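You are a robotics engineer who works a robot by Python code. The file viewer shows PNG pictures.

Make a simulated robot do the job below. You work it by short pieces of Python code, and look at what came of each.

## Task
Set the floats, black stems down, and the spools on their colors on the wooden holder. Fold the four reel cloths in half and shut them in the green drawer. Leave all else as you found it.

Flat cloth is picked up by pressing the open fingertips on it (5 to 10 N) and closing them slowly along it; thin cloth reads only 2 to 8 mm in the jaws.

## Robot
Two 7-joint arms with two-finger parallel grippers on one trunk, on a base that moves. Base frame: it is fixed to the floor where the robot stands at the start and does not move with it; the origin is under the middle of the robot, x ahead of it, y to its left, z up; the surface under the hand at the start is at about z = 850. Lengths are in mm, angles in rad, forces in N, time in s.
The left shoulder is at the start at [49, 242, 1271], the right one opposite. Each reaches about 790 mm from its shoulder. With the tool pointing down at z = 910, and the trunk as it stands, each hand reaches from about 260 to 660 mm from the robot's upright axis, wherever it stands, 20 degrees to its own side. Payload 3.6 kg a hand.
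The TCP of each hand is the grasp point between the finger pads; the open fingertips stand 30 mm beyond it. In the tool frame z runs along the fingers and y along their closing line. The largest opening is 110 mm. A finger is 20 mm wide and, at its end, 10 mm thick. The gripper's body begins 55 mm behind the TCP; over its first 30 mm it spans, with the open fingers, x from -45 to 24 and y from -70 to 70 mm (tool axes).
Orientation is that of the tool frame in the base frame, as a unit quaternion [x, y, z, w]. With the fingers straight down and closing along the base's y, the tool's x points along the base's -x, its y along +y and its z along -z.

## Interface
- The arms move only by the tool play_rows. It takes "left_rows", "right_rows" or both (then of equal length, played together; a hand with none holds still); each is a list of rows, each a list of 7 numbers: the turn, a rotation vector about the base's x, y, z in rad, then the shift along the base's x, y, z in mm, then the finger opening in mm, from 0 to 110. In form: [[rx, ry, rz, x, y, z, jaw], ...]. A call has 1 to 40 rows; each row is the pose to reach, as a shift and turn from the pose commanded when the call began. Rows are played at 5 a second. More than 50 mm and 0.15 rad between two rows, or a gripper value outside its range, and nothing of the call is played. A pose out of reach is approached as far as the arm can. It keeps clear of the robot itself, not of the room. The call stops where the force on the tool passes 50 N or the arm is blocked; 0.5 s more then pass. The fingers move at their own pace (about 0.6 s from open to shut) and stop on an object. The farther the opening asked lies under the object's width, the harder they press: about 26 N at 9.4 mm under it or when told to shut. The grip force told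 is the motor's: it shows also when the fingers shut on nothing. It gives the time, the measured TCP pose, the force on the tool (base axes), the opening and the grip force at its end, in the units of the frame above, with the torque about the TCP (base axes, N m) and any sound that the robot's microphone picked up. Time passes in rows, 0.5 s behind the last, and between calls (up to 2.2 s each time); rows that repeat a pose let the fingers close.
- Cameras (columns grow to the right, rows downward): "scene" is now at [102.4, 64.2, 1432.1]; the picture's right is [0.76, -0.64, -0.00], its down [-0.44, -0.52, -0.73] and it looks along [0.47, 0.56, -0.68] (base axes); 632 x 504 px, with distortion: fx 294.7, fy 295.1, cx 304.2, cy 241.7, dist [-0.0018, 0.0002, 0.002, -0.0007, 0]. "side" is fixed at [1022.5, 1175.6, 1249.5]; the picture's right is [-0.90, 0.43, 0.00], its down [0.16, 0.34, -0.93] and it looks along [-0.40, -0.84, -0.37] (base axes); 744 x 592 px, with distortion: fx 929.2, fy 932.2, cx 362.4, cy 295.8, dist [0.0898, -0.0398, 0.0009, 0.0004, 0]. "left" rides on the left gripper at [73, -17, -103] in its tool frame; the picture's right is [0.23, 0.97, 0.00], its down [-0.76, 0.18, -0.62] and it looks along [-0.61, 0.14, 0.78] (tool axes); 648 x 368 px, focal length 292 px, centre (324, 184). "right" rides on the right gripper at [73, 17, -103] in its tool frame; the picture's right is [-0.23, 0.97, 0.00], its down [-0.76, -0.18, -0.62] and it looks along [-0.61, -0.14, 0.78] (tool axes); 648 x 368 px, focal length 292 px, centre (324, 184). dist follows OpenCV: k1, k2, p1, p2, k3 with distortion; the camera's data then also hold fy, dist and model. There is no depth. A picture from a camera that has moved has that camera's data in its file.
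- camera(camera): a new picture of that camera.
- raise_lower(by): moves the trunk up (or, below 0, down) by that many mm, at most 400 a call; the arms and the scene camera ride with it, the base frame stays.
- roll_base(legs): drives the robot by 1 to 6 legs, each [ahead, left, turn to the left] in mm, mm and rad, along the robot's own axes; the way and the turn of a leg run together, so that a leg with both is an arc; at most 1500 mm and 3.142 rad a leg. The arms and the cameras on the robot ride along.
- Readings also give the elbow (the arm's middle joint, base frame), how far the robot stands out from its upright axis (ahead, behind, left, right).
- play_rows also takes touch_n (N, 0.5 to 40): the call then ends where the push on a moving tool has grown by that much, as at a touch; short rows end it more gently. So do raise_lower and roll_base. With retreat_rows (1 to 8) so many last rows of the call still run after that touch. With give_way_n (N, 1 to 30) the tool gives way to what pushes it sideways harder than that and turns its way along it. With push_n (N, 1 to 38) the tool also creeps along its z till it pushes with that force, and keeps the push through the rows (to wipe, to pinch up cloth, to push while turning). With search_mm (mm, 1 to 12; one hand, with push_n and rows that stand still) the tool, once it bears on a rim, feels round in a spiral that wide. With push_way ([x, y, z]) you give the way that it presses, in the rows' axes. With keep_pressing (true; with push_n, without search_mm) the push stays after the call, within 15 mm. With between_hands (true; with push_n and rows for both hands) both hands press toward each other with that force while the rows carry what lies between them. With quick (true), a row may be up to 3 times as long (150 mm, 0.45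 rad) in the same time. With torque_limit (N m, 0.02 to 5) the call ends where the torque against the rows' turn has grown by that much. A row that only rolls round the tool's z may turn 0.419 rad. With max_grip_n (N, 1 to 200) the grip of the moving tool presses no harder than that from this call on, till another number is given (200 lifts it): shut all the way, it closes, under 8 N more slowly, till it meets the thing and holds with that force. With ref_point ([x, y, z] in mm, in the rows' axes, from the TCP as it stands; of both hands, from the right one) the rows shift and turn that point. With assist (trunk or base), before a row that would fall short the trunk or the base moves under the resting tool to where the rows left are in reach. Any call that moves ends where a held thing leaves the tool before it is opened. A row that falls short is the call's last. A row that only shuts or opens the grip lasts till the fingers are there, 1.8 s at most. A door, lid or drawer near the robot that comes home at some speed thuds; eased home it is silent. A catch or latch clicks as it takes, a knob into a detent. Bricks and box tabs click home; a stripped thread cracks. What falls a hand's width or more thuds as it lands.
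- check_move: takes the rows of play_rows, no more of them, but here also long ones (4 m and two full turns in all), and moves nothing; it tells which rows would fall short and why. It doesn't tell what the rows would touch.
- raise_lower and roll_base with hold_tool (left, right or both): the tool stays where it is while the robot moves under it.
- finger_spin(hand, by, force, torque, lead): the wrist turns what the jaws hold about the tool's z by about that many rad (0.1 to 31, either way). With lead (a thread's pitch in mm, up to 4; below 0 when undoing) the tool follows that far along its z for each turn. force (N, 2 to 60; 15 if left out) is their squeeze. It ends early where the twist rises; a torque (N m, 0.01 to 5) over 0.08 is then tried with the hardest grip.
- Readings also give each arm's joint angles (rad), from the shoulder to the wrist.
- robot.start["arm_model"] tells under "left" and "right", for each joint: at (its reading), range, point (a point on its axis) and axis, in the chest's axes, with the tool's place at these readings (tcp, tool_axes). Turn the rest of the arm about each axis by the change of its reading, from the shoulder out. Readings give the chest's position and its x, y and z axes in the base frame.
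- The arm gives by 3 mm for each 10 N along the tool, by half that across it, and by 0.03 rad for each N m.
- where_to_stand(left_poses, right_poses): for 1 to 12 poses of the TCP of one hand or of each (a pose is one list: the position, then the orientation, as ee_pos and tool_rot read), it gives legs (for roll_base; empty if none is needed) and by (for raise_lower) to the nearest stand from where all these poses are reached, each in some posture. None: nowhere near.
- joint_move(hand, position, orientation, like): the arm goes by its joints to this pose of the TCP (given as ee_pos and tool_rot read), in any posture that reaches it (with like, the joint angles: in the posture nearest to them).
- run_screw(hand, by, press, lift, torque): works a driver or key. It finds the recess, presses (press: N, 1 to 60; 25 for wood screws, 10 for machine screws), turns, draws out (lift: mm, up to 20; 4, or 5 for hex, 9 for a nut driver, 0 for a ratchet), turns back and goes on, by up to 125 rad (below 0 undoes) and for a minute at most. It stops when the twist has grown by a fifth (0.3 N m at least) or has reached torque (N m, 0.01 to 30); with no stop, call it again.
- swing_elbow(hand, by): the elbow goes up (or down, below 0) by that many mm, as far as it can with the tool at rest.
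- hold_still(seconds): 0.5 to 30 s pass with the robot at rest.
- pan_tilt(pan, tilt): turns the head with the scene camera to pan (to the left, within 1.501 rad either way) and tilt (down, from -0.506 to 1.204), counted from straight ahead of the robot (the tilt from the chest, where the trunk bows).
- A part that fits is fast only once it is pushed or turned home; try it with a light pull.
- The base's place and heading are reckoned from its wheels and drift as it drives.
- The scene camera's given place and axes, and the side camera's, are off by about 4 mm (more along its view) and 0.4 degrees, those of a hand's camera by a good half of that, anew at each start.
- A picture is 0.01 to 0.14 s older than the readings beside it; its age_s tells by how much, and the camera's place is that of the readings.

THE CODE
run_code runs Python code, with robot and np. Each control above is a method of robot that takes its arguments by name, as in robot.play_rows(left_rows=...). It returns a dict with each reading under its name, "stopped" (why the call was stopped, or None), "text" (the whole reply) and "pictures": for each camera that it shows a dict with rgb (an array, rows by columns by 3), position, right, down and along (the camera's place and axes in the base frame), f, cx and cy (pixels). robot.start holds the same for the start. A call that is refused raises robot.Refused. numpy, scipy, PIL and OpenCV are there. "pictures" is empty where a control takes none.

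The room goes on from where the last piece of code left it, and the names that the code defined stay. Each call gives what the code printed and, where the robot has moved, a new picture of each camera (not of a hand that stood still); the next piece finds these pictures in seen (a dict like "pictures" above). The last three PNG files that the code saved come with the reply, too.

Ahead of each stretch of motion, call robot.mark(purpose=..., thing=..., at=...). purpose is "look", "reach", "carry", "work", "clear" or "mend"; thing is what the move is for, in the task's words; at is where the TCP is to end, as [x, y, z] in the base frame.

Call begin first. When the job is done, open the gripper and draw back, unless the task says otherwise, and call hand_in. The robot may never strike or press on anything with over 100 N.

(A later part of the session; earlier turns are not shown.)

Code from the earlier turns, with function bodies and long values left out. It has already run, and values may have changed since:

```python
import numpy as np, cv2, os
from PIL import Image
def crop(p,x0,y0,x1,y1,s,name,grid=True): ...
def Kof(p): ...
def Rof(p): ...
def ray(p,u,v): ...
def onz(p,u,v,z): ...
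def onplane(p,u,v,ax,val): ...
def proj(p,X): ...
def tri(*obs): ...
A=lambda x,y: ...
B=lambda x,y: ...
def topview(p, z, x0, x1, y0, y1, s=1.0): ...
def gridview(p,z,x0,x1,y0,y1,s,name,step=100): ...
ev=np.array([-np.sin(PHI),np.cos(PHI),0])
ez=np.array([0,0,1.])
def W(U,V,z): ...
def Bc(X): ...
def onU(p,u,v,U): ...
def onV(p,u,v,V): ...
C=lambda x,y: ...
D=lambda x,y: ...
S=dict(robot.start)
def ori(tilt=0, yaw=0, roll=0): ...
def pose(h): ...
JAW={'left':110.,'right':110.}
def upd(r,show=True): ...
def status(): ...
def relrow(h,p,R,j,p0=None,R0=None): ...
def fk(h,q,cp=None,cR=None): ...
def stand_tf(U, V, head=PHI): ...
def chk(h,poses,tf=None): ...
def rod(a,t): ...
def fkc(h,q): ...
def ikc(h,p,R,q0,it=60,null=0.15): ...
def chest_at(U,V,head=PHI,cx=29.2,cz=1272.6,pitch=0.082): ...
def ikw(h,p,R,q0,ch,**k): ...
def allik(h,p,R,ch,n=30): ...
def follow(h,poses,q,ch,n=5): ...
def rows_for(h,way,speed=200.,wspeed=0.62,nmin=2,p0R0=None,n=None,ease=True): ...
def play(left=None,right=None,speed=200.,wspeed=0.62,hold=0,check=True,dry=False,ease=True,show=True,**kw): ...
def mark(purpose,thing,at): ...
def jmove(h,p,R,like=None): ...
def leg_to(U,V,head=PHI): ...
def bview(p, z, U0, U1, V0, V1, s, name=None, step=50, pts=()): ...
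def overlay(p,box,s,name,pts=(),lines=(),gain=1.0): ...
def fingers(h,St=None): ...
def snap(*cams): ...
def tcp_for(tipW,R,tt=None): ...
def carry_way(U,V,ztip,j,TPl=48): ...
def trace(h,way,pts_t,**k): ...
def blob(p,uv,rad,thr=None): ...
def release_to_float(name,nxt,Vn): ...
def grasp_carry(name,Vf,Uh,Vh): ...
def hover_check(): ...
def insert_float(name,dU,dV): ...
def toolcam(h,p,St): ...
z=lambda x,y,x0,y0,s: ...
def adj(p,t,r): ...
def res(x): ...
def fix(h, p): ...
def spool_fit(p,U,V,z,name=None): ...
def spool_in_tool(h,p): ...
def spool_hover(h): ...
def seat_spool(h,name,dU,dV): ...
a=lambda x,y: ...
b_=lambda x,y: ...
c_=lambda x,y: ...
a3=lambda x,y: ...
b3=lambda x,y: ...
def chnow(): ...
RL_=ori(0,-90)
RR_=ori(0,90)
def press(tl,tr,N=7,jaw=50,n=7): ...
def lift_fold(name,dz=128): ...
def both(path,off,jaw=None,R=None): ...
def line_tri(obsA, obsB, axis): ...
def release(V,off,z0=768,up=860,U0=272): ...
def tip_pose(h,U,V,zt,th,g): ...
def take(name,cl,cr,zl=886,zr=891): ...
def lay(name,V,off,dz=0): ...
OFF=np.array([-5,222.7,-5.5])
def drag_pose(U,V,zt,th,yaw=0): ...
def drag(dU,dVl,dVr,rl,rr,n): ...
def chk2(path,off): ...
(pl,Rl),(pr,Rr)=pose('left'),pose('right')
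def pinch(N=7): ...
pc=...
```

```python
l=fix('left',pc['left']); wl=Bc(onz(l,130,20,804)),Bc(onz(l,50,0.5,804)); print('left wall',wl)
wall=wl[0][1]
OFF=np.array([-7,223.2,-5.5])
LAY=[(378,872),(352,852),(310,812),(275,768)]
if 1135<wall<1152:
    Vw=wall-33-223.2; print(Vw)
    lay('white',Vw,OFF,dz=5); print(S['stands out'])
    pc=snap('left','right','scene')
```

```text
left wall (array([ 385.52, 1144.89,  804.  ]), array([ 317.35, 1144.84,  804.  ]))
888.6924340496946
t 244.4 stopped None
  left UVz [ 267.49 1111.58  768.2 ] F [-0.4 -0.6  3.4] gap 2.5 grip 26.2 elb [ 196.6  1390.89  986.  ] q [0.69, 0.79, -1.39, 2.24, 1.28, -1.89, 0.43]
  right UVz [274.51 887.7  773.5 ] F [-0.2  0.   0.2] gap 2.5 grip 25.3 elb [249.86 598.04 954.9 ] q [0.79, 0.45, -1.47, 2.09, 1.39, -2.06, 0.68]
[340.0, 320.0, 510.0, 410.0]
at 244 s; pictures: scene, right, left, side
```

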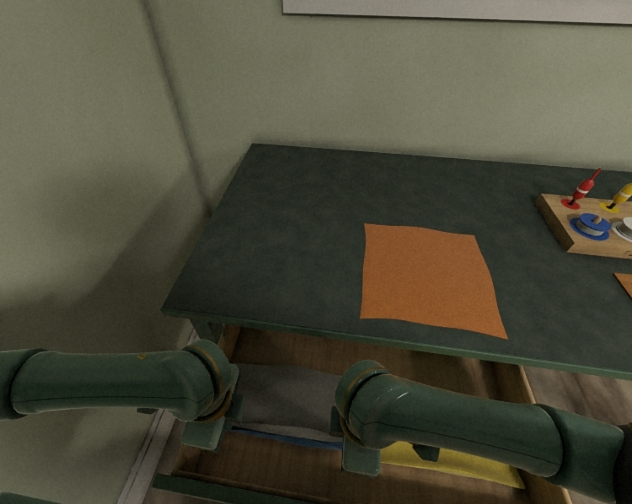

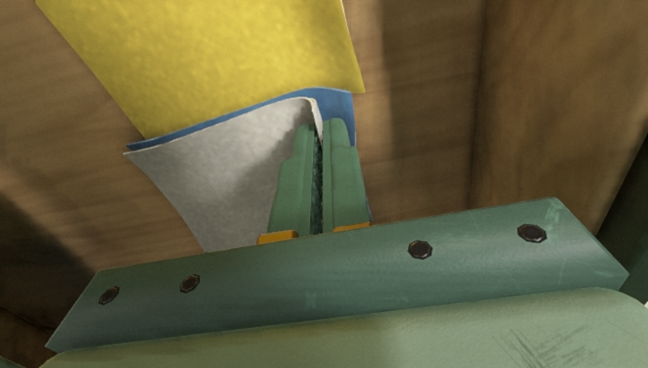

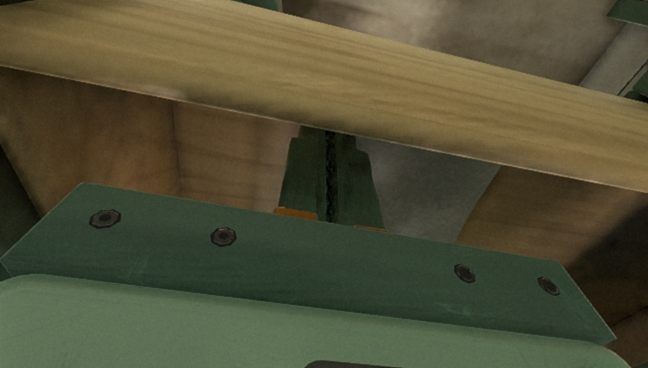

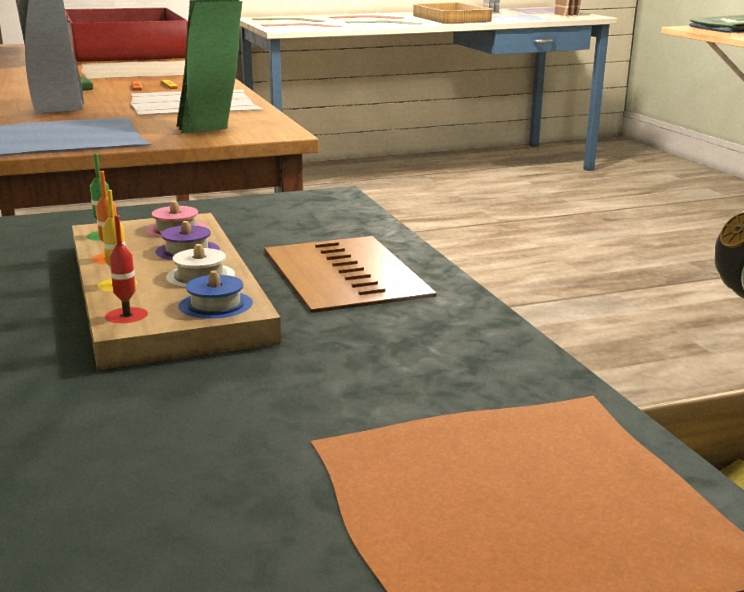

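```python
mark('clear','white cloth',W(265,888,860))
release(888.5,OFF,z0=775,up=858,U0=275)
pc=snap('left','right','scene')
bview(fix('right',pc['right']),728,170,430,800,1120,3,'b.png',step=20)
bview(fix('left',pc['left']),723,170,430,880,1200,3,'a.png',step=20)
bview(pc['scene'],853,400,760,600,960,2.2,'c.png',step=20)
```

```text
t 246.7 stopped None
  left UVz [ 257.43 1112.48  852.1 ] F [-0.3 -0.3 -0.2] gap 50.4 grip 0.0 elb [ 226.62 1399.64 1018.1 ] q [0.88, 0.82, -1.38, 2.48, 1.61, -2.13, 0.71]
  right UVz [265.31 889.   857.6 ] F [-0.4  0.2 -0.3] gap 50.4 grip 0.2 elb [299.24 606.41 998.  ] q [1.01, 0.42, -1.5, 2.29, 1.76, -2.28, 1.02]
at 247 s; pictures: scene, right, left, side, b.png, a.png, c.png
```

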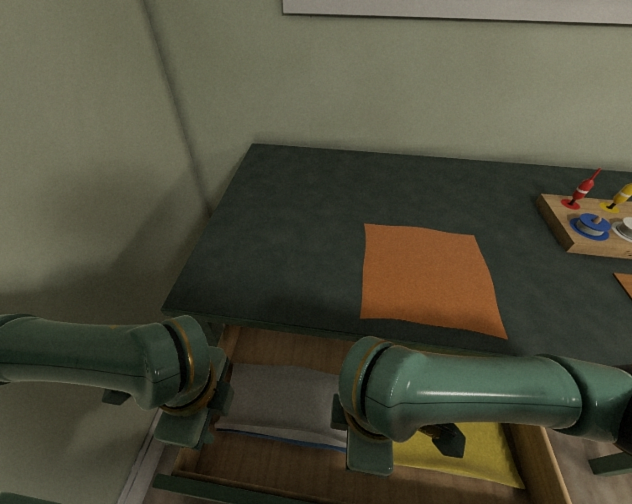

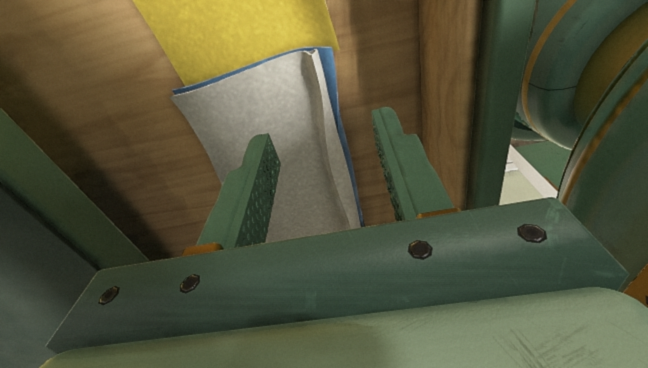

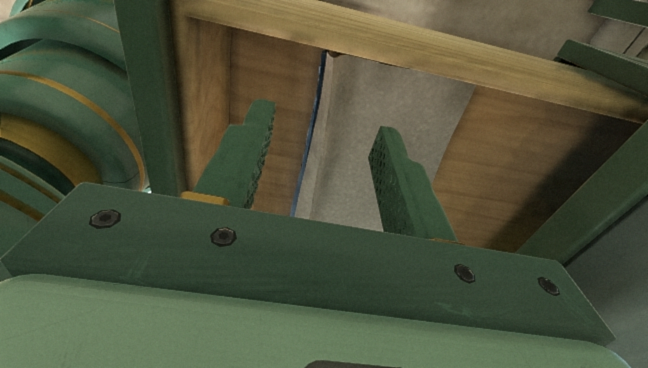

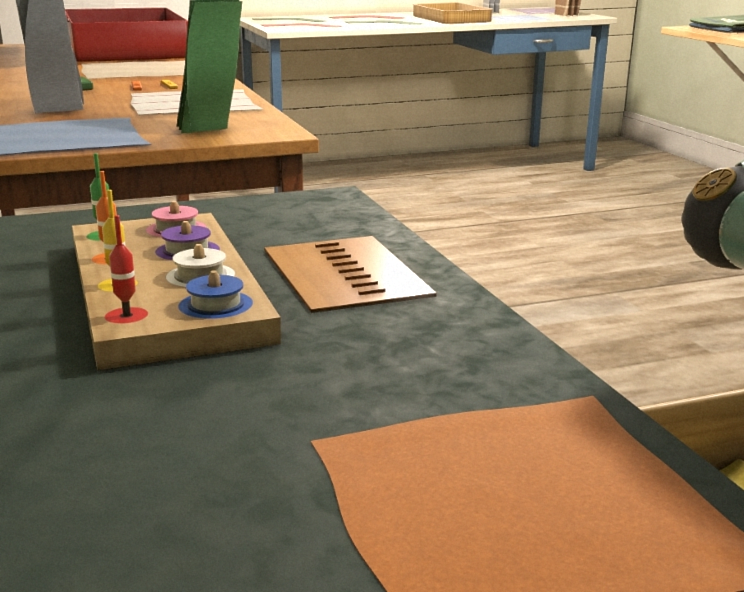

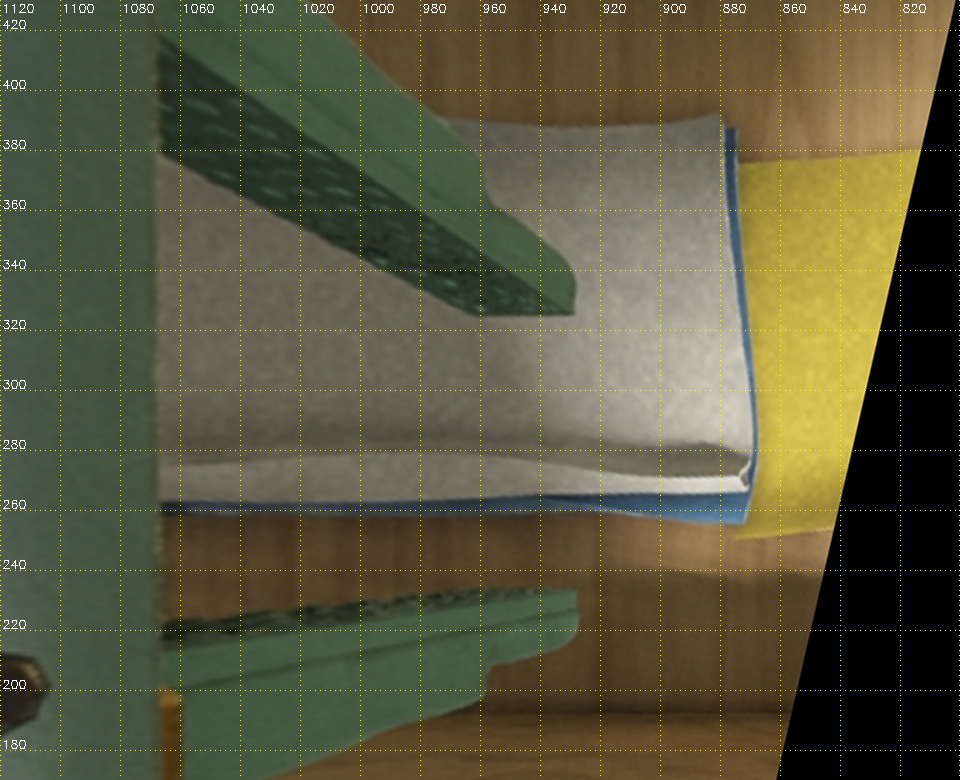

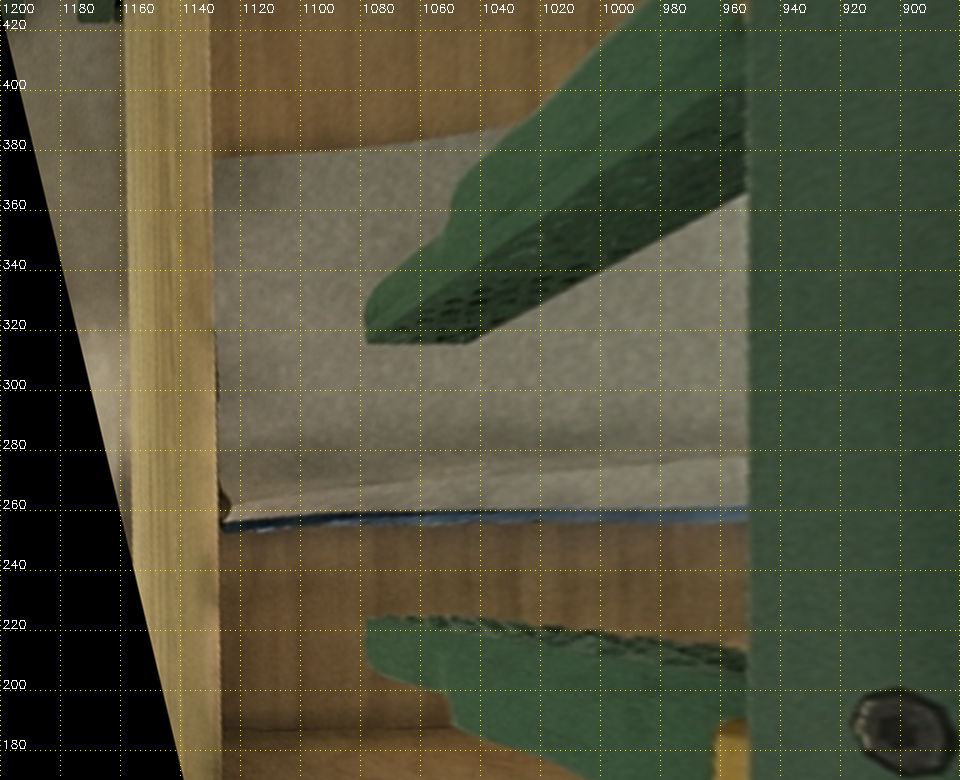

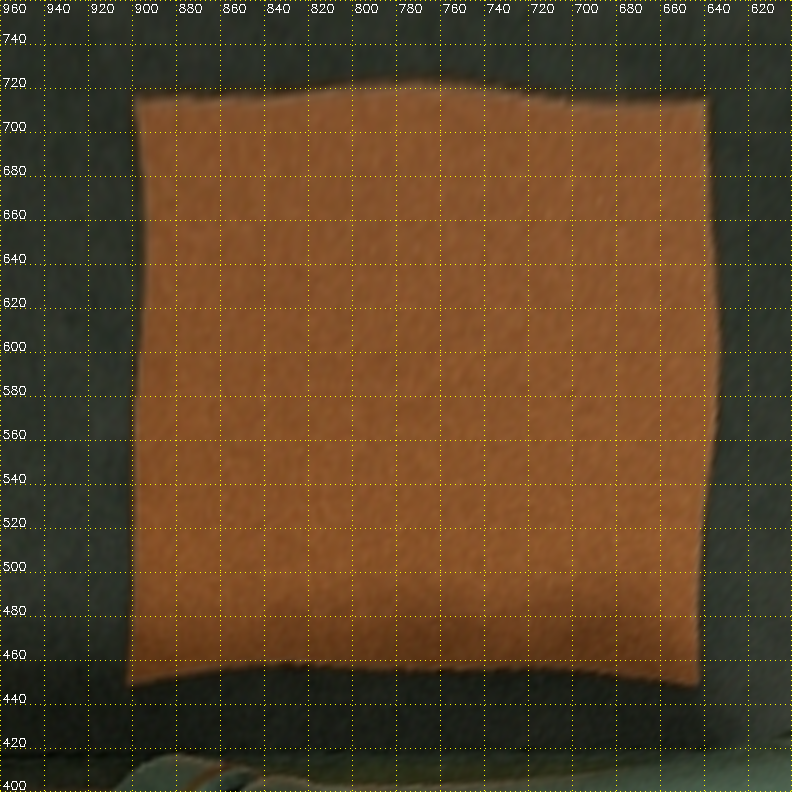

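```python
overlay(pc['right'],(160,20,400,200),4.5,'c.png',gain=1.3)
mark('reach','orange cloth',W(580,648,940))
dV=948-768; dU=19
r=play(left=[(W(335,1100,900),RL_,50),(W(470,1075,935),RL_,50),(W(574+dU,872+dV,935),RL_,50)],right=[(W(343,877,905),RR_,50),(W(478,852,940),RR_,50),(W(582+dU,648+dV,940),RR_,50)])
if r is not None:
    Pmid=snap('scene')
    upd(robot.roll_base(legs=[leg_to(-22,768)])); print(S['stopped'],S['robot x, y, heading'],Bc(list(S['robot x, y, heading'][:2])+[0]),S['stands out'])
    pc=snap('left','right','scene')
    bview(fix('right',pc['right']),856,400,780,580,800,2.5,'a.png',step=20)
    bview(fix('left',pc['left']),851,400,780,740,960,2.5,'b.png',step=20)
```

```text
t 249.1 stopped None
  left UVz [ 593.24 1051.58  934.8 ] F [-0.1 -0.4 -0.4] gap 50.4 grip 0.1 elb [ 363.69 1224.33 1088.9 ] q [1.35, 0.19, -1.06, 1.07, 1.8, -2.18, -0.07]
  right UVz [601.6  827.44 939.7 ] F [-0.3  0.   0.1] gap 50.4 grip 0.0 elb [ 363.64  670.98 1080.8 ] q [1.31, 0.19, -0.94, 1.06, 1.76, -2.27, -0.08]
t 251.0 stopped None
  left UVz [575.62 867.74 934.5 ] F [ 0.1 -0.2  0. ] gap 50.4 grip 0.0 elb [ 346.76 1042.47 1087.9 ] q [1.35, 0.19, -1.06, 1.07, 1.8, -2.18, -0.07]
  right UVz [582.22 644.01 939.4 ] F [-0.4 -0.1 -0.3] gap 50.4 grip 0.0 elb [ 342.44  488.54 1080.9 ] q [1.31, 0.19, -0.94, 1.06, 1.76, -2.27, -0.08]
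None [63.6, 765.7, -0.107] [-20.84 768.05   0.  ] [660.0, 320.0, 350.0, 360.0]
at 251 s; pictures: scene, right, left, side, c.png, a.png, b.png
```

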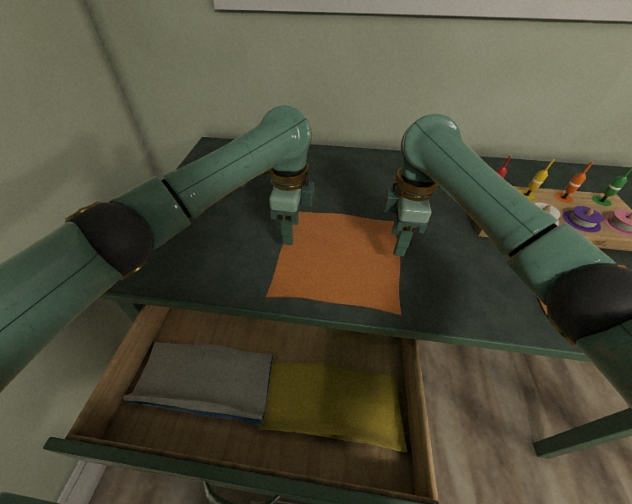

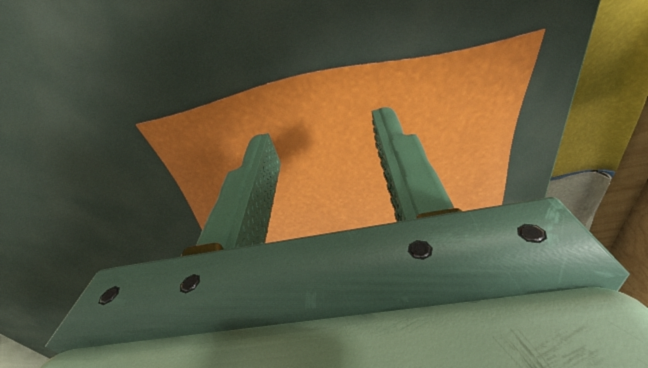

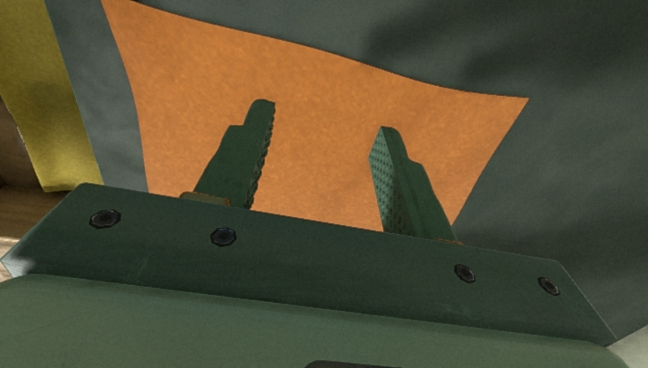

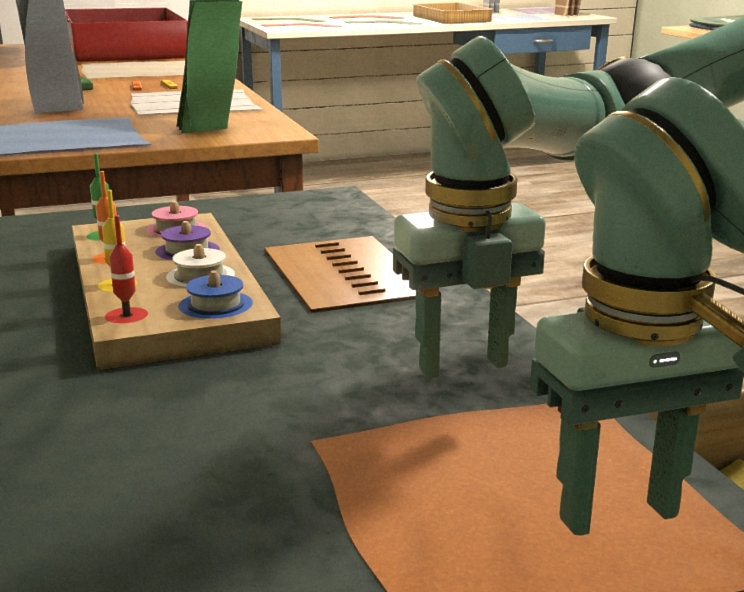

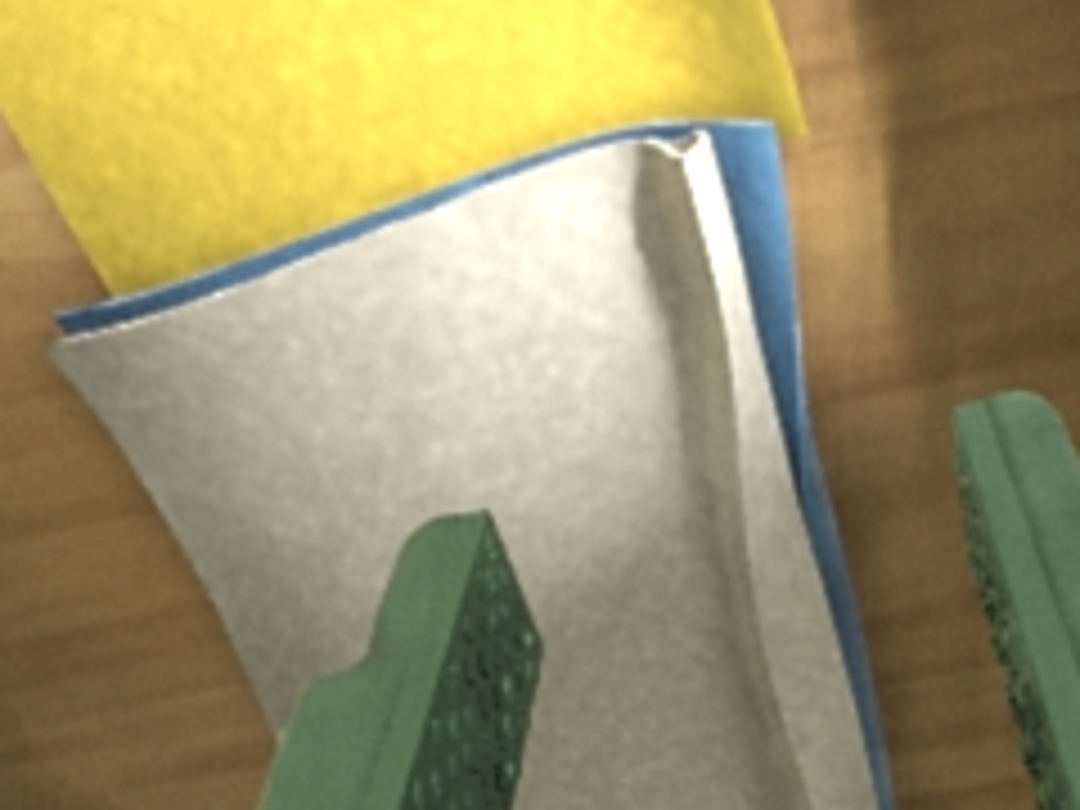

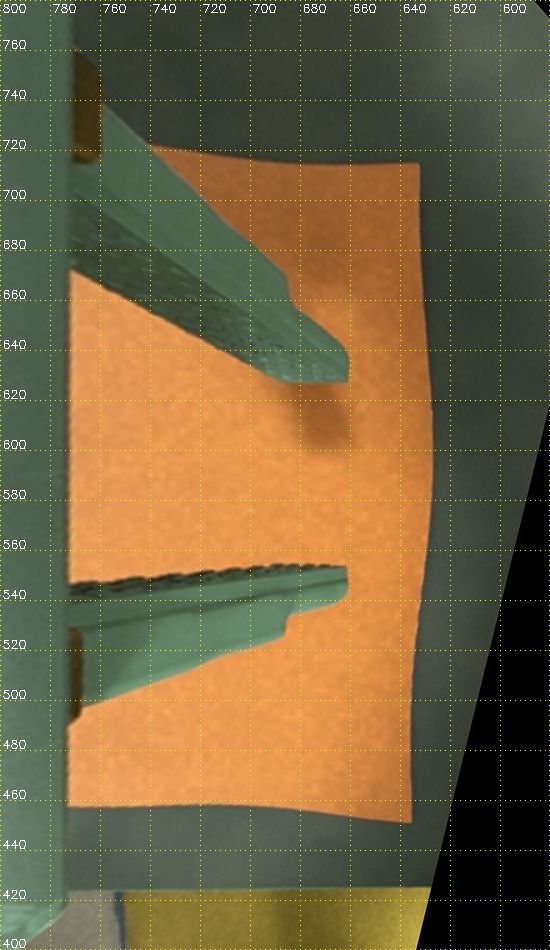

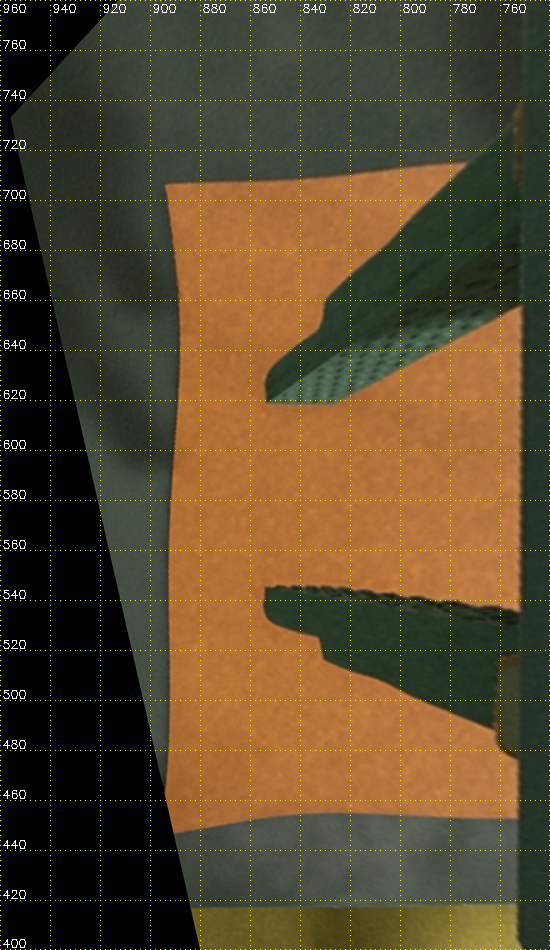

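```python
Pdr=pc
pc=take('orange',(578.7,871.5),(583.7,647.5))
if min(S['left_grip_force'],S['right_grip_force'])>10 and max(S['left_finger_gap'],S['right_finger_gap'])<4:
    lift_fold('orange',135); pc=snap('left','right','scene')
overlay(Pdr['scene'],(110,320,420,470),3.6,'a.png',gain=2)
overlay(Pmid['scene'],(200,340,540,504),3.4,'b.png',gain=2)
bview(Pdr['scene'],724,150,470,560,1220,1.7,'c.png',step=20)
Image.fromarray(np.clip(np.array(Image.open('c.png'))*1.8,0,255).astype(np.uint8)).save('c.png')
```

```text
t 252.8 stopped None
  left UVz [578.44 872.27 885.9 ] F [-0.1 -0.5  0.1] gap 50.4 grip 0.1 elb [ 339.26 1035.6  1066.8 ] q [1.28, 0.17, -1.06, 0.99, 1.66, -2.04, -0.21]
  right UVz [582.63 648.48 891.9 ] F [-0.5 -0.1  0.2] gap 50.4 grip 0.0 elb [ 335.38  497.83 1059.9 ] q [1.24, 0.16, -0.95, 1.0, 1.61, -2.12, -0.21]
t 254.2 stopped None
  left UVz [578.54 871.38 880.3 ] F [-0.6  1.2  7.7] gap 50.4 grip 0.1 elb [ 338.71 1031.52 1066.1 ] q [1.27, 0.15, -1.06, 0.96, 1.64, -2.02, -0.22]
  right UVz [583.78 647.2  887.1 ] F [ 0.1 -1.2  7.3] gap 50.4 grip 0.2 elb [ 335.38  497.83 1057.9 ] q [1.24, 0.16, -0.94, 0.98, 1.59, -2.09, -0.24]
t 263.0 stopped None
  left UVz [578.75 871.3  880.2 ] F [-0.5 -1.1  8.5] gap 2.5 grip 25.7 elb [ 338.71 1032.42 1064.8 ] q [1.27, 0.16, -1.06, 0.97, 1.63, -2.02, -0.22]
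  right UVz [583.87 647.31 887.1 ] F [-0.8  1.   5.4] gap 2.5 grip 25.4 elb [ 336.15  499.92 1060.  ] q [1.24, 0.16, -0.94, 0.97, 1.59, -2.09, -0.24]
t 265.7 stopped None
  left UVz [ 578.99  871.83 1010.5 ] F [-0.1 -1.5  0. ] gap 2.5 grip 26.1 elb [ 357.37 1046.56 1132.9 ] q [1.5, 0.2, -1.07, 1.08, 2.02, -2.35, 0.07]
  right UVz [ 584.84  646.71 1018.2 ] F [ 0.   0.7 -0.4] gap 2.5 grip 25.6 elb [ 356.5   487.88 1128.9 ] q [1.48, 0.2, -0.98, 1.05, 2.02, -2.45, 0.07]
at 266 s; pictures: scene, right, left, side, a.png, b.png, c.png
```

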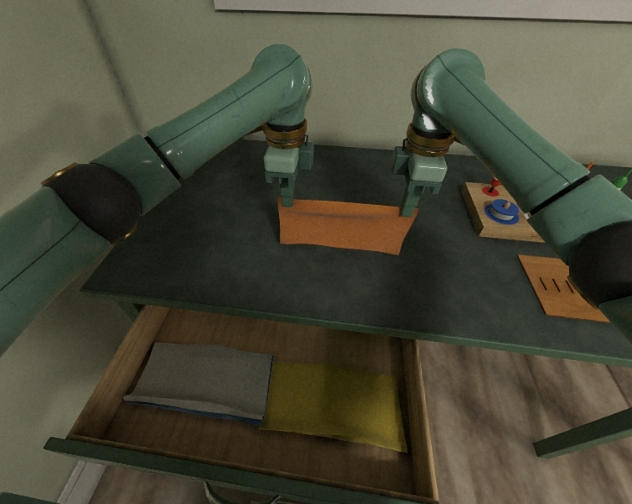

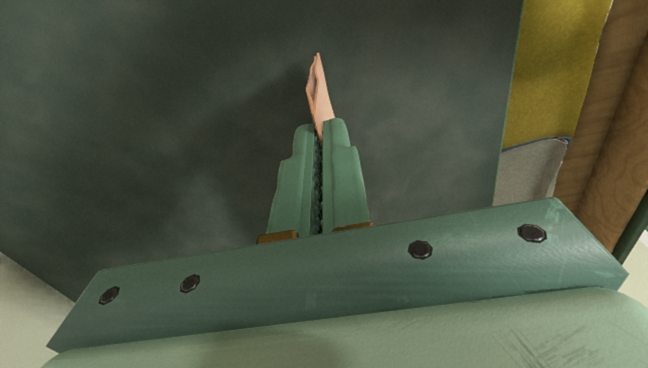

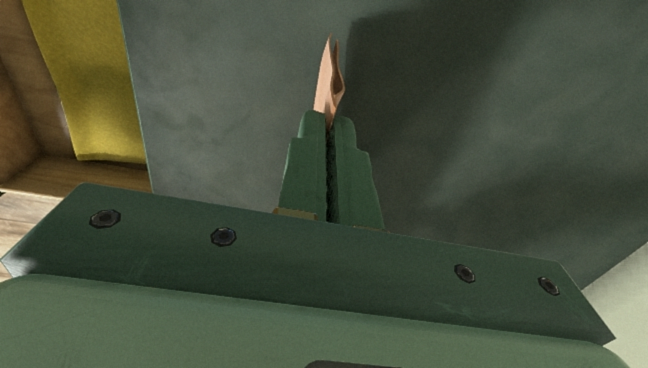

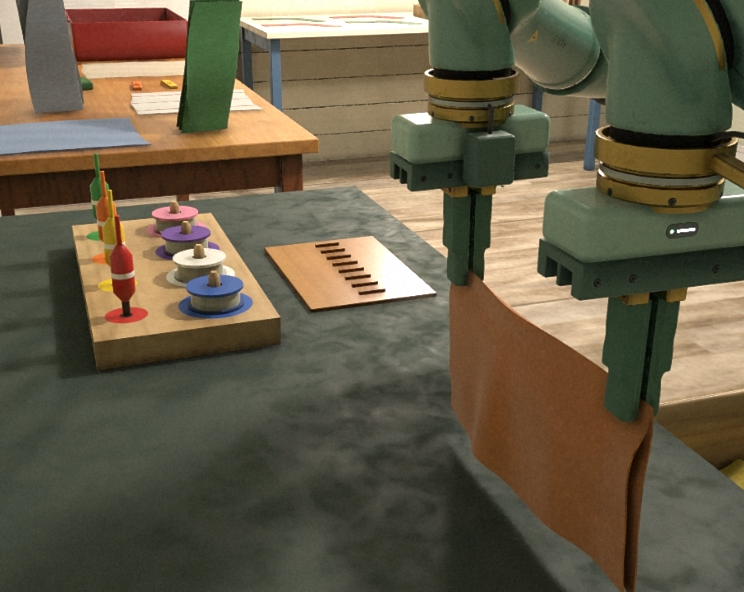

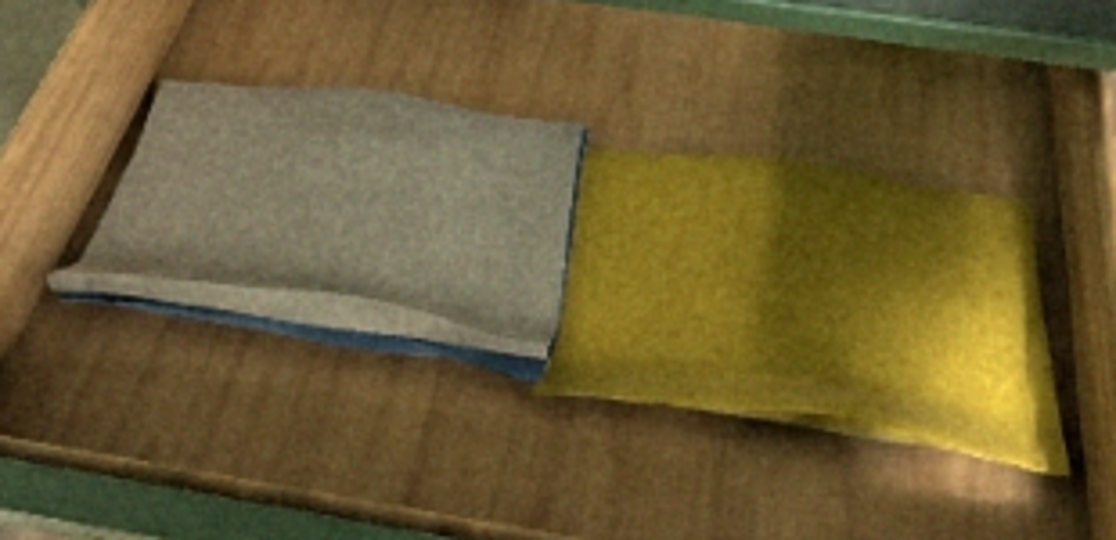

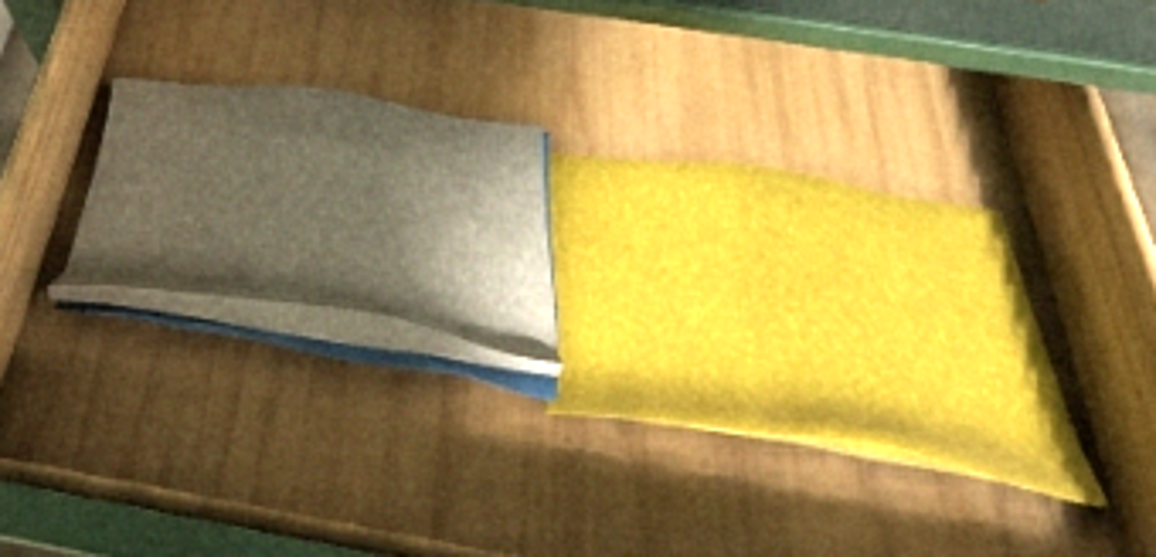

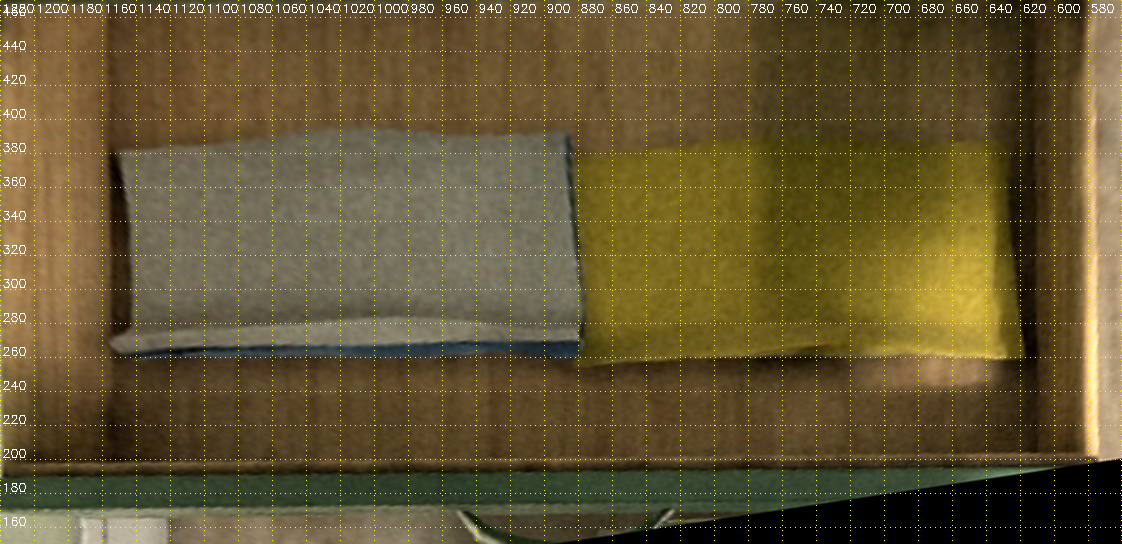

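```python
OFF=np.array([-6,224.3,-6.5])
LAY=[(376,872),(348,852),(304,812),(267,768)]
print(chk2([(391,634,975),(390,634,890),(267,634,773),(240,634,773),(240,634,810),(262,634,850),(335,634,900)],OFF))
lay('orange',634,OFF,dz=5)
pc=snap('left','right','scene')
```

```text
every row is in reach
t 273.5 stopped None
  left UVz [260.48 858.08 766.6 ] F [ 0.1 -0.6  1.3] gap 2.5 grip 26.3 elb [ 216.65 1143.8   957.8 ] q [0.76, 0.54, -1.44, 2.12, 1.35, -2.02, 0.59]
  right UVz [267.97 633.55 772.8 ] F [-0.2  0.3  0.4] gap 2.5 grip 26.2 elb [176.8  357.67 955.  ] q [0.6, 0.65, -1.23, 2.18, 1.35, -2.07, 0.44]
at 274 s; pictures: scene, right, left, side
```

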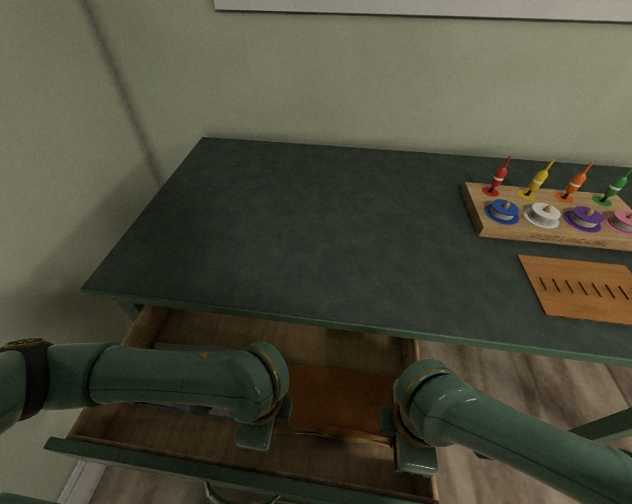

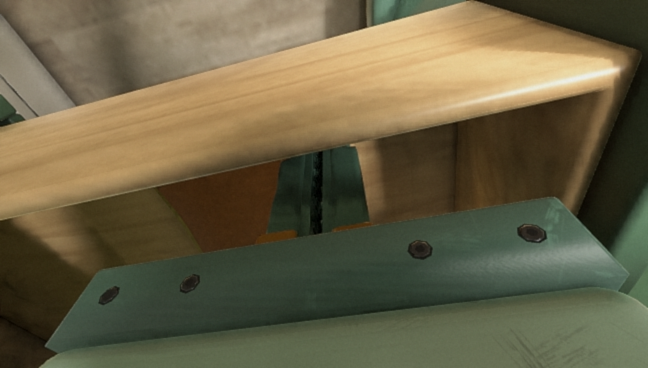

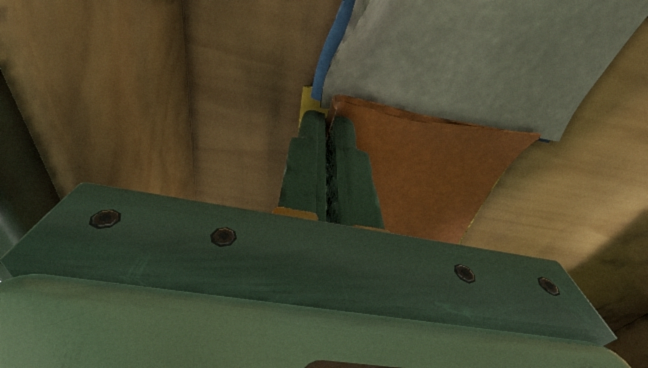

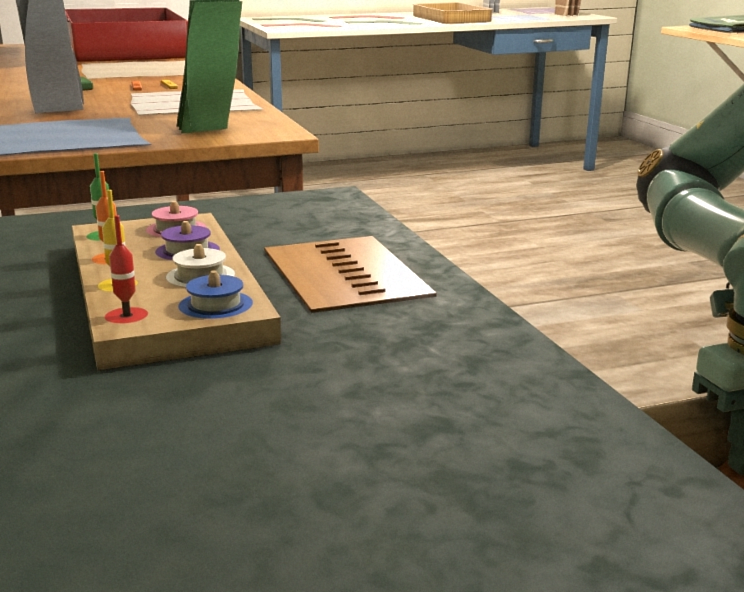

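```python
mark('clear','orange cloth',W(262,634,850))
rel=[(261,773,14),(254,773,28),(246,774,42),(241,776,44),(240,790,44),(243,815,44),(258,848,44)]
rr=[relrow('right',W(u,634,zz),RR_,j) for u,zz,j in rel]; rl=[relrow('left',W(*(np.array([u,634,zz])+OFF)),RL_,j) for u,zz,j in rel]
t=robot.check_move(left_rows=rl,right_rows=rr)['text']; print(t)
if 'short' not in t:
    upd(robot.play_rows(left_rows=rl,right_rows=rr)); JAW.update(left=44,right=44)
pc=snap('left','right','scene')
overlay(pc['left'],(220,0,560,240),3.2,'a.png',gain=1.8)
overlay(pc['right'],(120,20,460,260),3.2,'b.png',gain=1.5)
```

```text
every row is in reach
t 275.6 stopped None
  left UVz [251.88 858.44 841.  ] F [ 0.3 -0.1  0.2] gap 42.6 grip 0.0 elb [ 249.78 1145.34  986.8 ] q [0.91, 0.54, -1.43, 2.32, 1.66, -2.24, 0.88]
  right UVz [257.54 633.2  848.1 ] F [-0.2 -0.4 -0.2] gap 44.8 grip 0.0 elb [214.69 351.69 984.1 ] q [0.79, 0.68, -1.26, 2.39, 1.69, -2.31, 0.77]
at 276 s; pictures: scene, right, left, side, a.png, b.png
```

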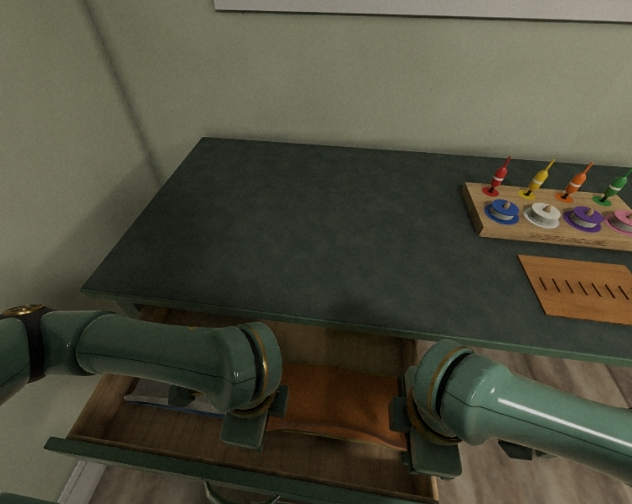

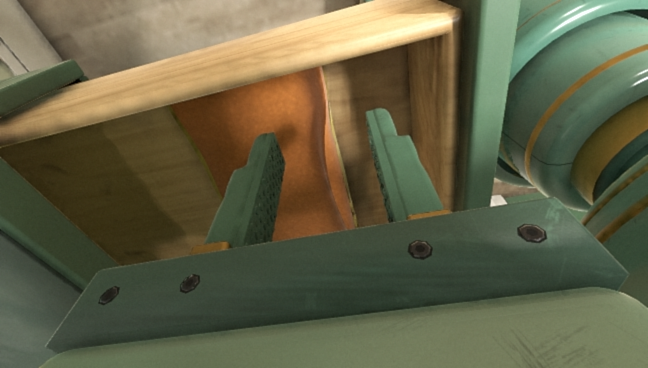

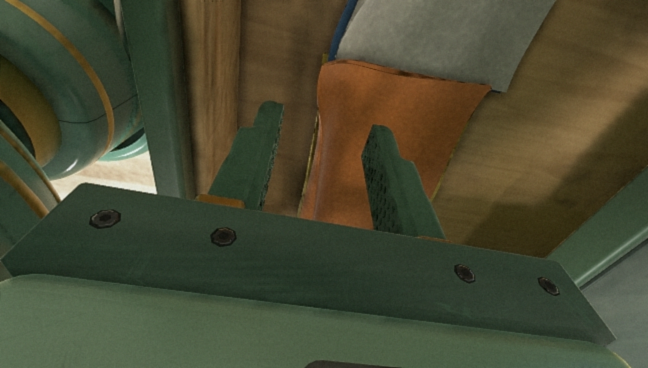

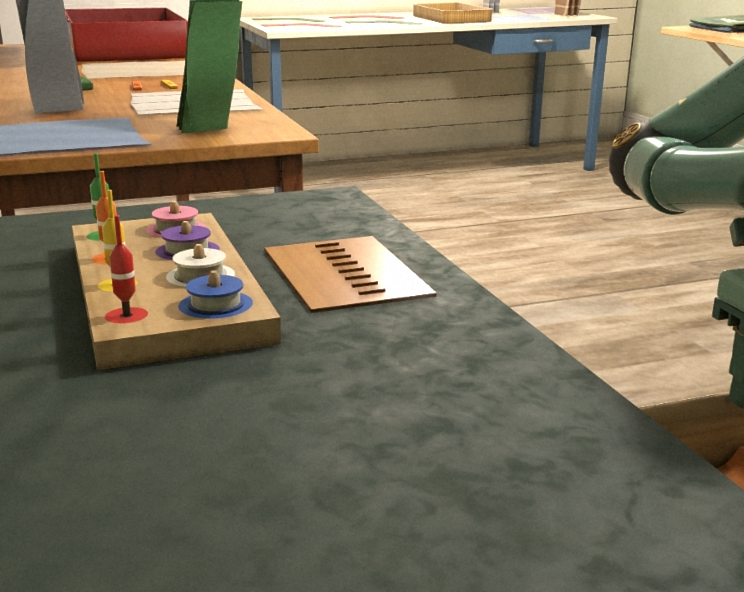

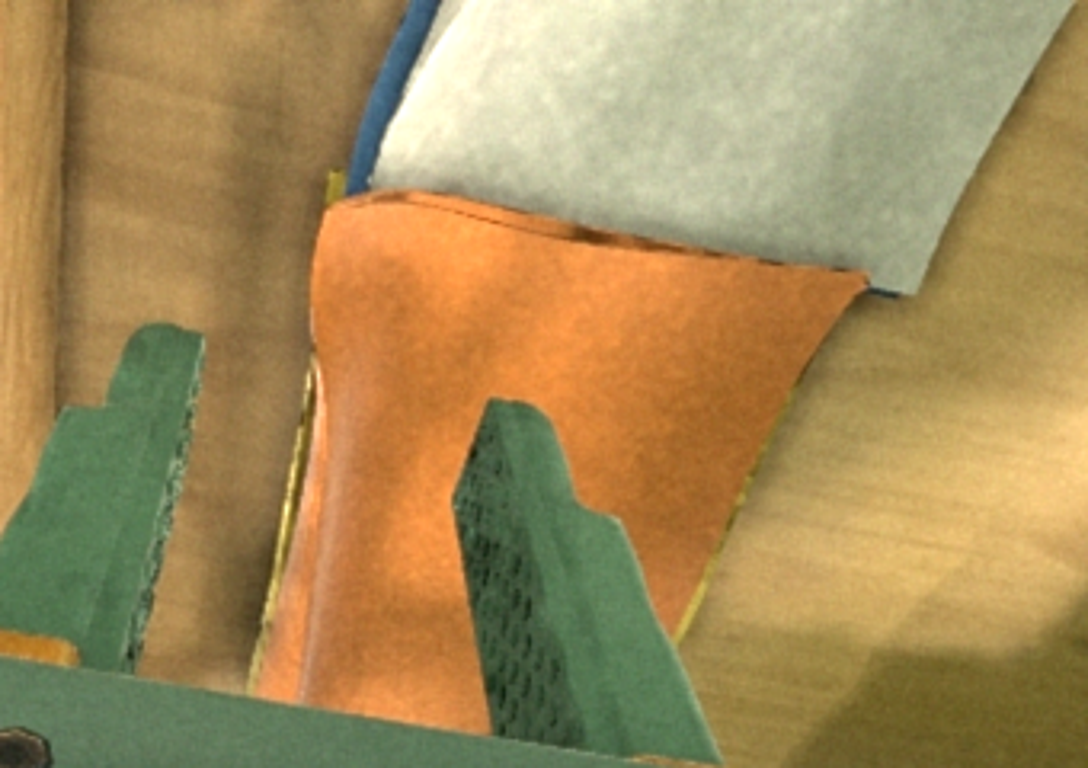

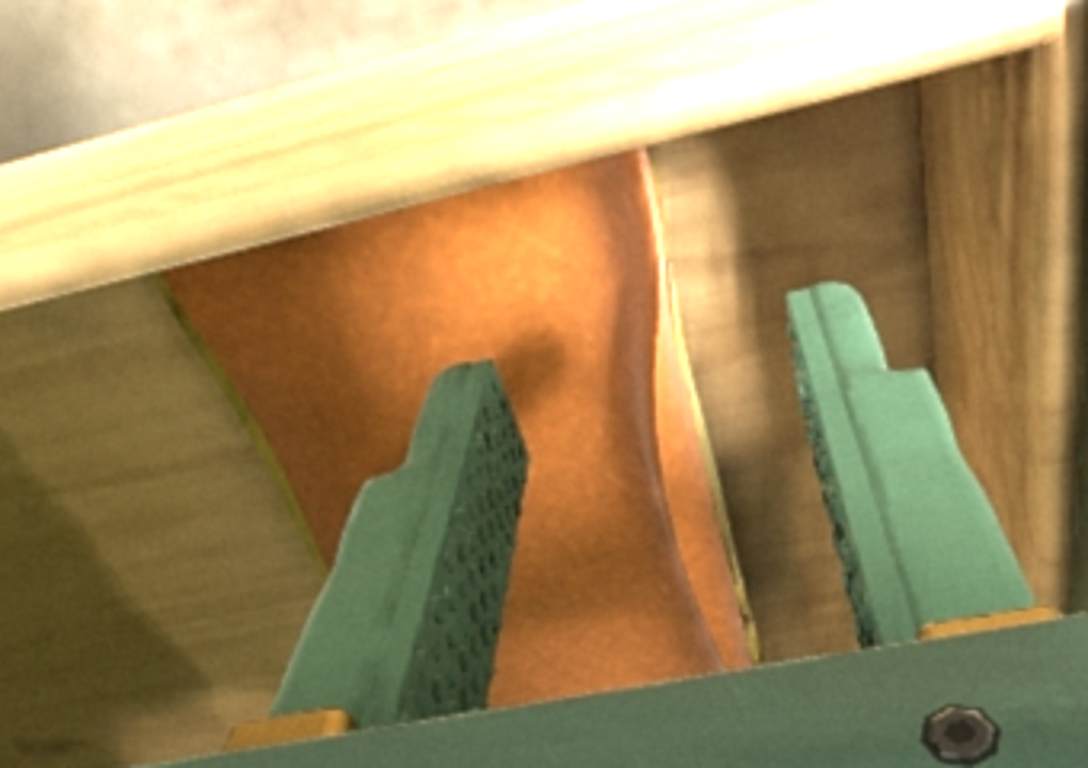

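```python
m=lambda x,y:(Pmid['scene'],)+z(x,y,200,340,3.4); d=lambda x,y:(Pdr['scene'],)+z(x,y,110,320,3.6)
for n,o in dict(lipL=(m(49,288),d(48,276)),lipR=(m(561,365),d(546,346)),blueR=(m(556,400),d(540,381)),whiteFarL=(m(113,79),d(160,80)),whiteFarR=(m(545,127),d(583,124)),yelNearR=(m(1104,504),d(1068,474)),yelNearL=(m(548,412),d(533,393))).items():
    X,e=tri(*o); print(n,Bc(X),e)
# lip top in the middle of the white cloth: seen from the head and from the right hand
sR=pc['scene']
for V in(1000,):
    pass
print('white lip mid',line_tri([d(300,291),d(345,294)],[(fix('right',Pdr['right']),601,195)],ev))
overlay(pc['scene'],(110,330,430,470),3.5,'a.png',gain=2.2)
rr=fix('right',pc['right'])
for zz in(735,745,755,765): print(zz,Bc(onz(rr,*z(672,560,120,20,3.2),zz)),Bc(onz(sR,345,428,zz)))
```

```text
lipL [ 260.67 1134.35  757.93] [0.4, 0.4]
lipR [268.7  875.71 753.69] [0.1, 0.1]
blueR [255.83 876.48 743.55] [0.0, 0.0]
whiteFarL [ 374.81 1142.43  737.52] [0.5, 0.5]
whiteFarR [384.85 884.87 741.91] [0.0, 0.0]
yelNearR [257.16 621.23 736.4 ] [0.2, 0.2]
yelNearL [251.38 879.49 738.03] [0.1, 0.1]
white lip mid [275.38   0.   753.87]
735 [277.28 742.27 735.  ] [276.37 726.93 735.  ]
745 [275.56 733.85 745.  ] [274.09 727.8  745.  ]
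755 [273.84 725.43 755.  ] [271.81 728.67 755.  ]
765 [272.12 717.01 765.  ] [269.53 729.53 765.  ]
at 276 s; pictures: a.png
```

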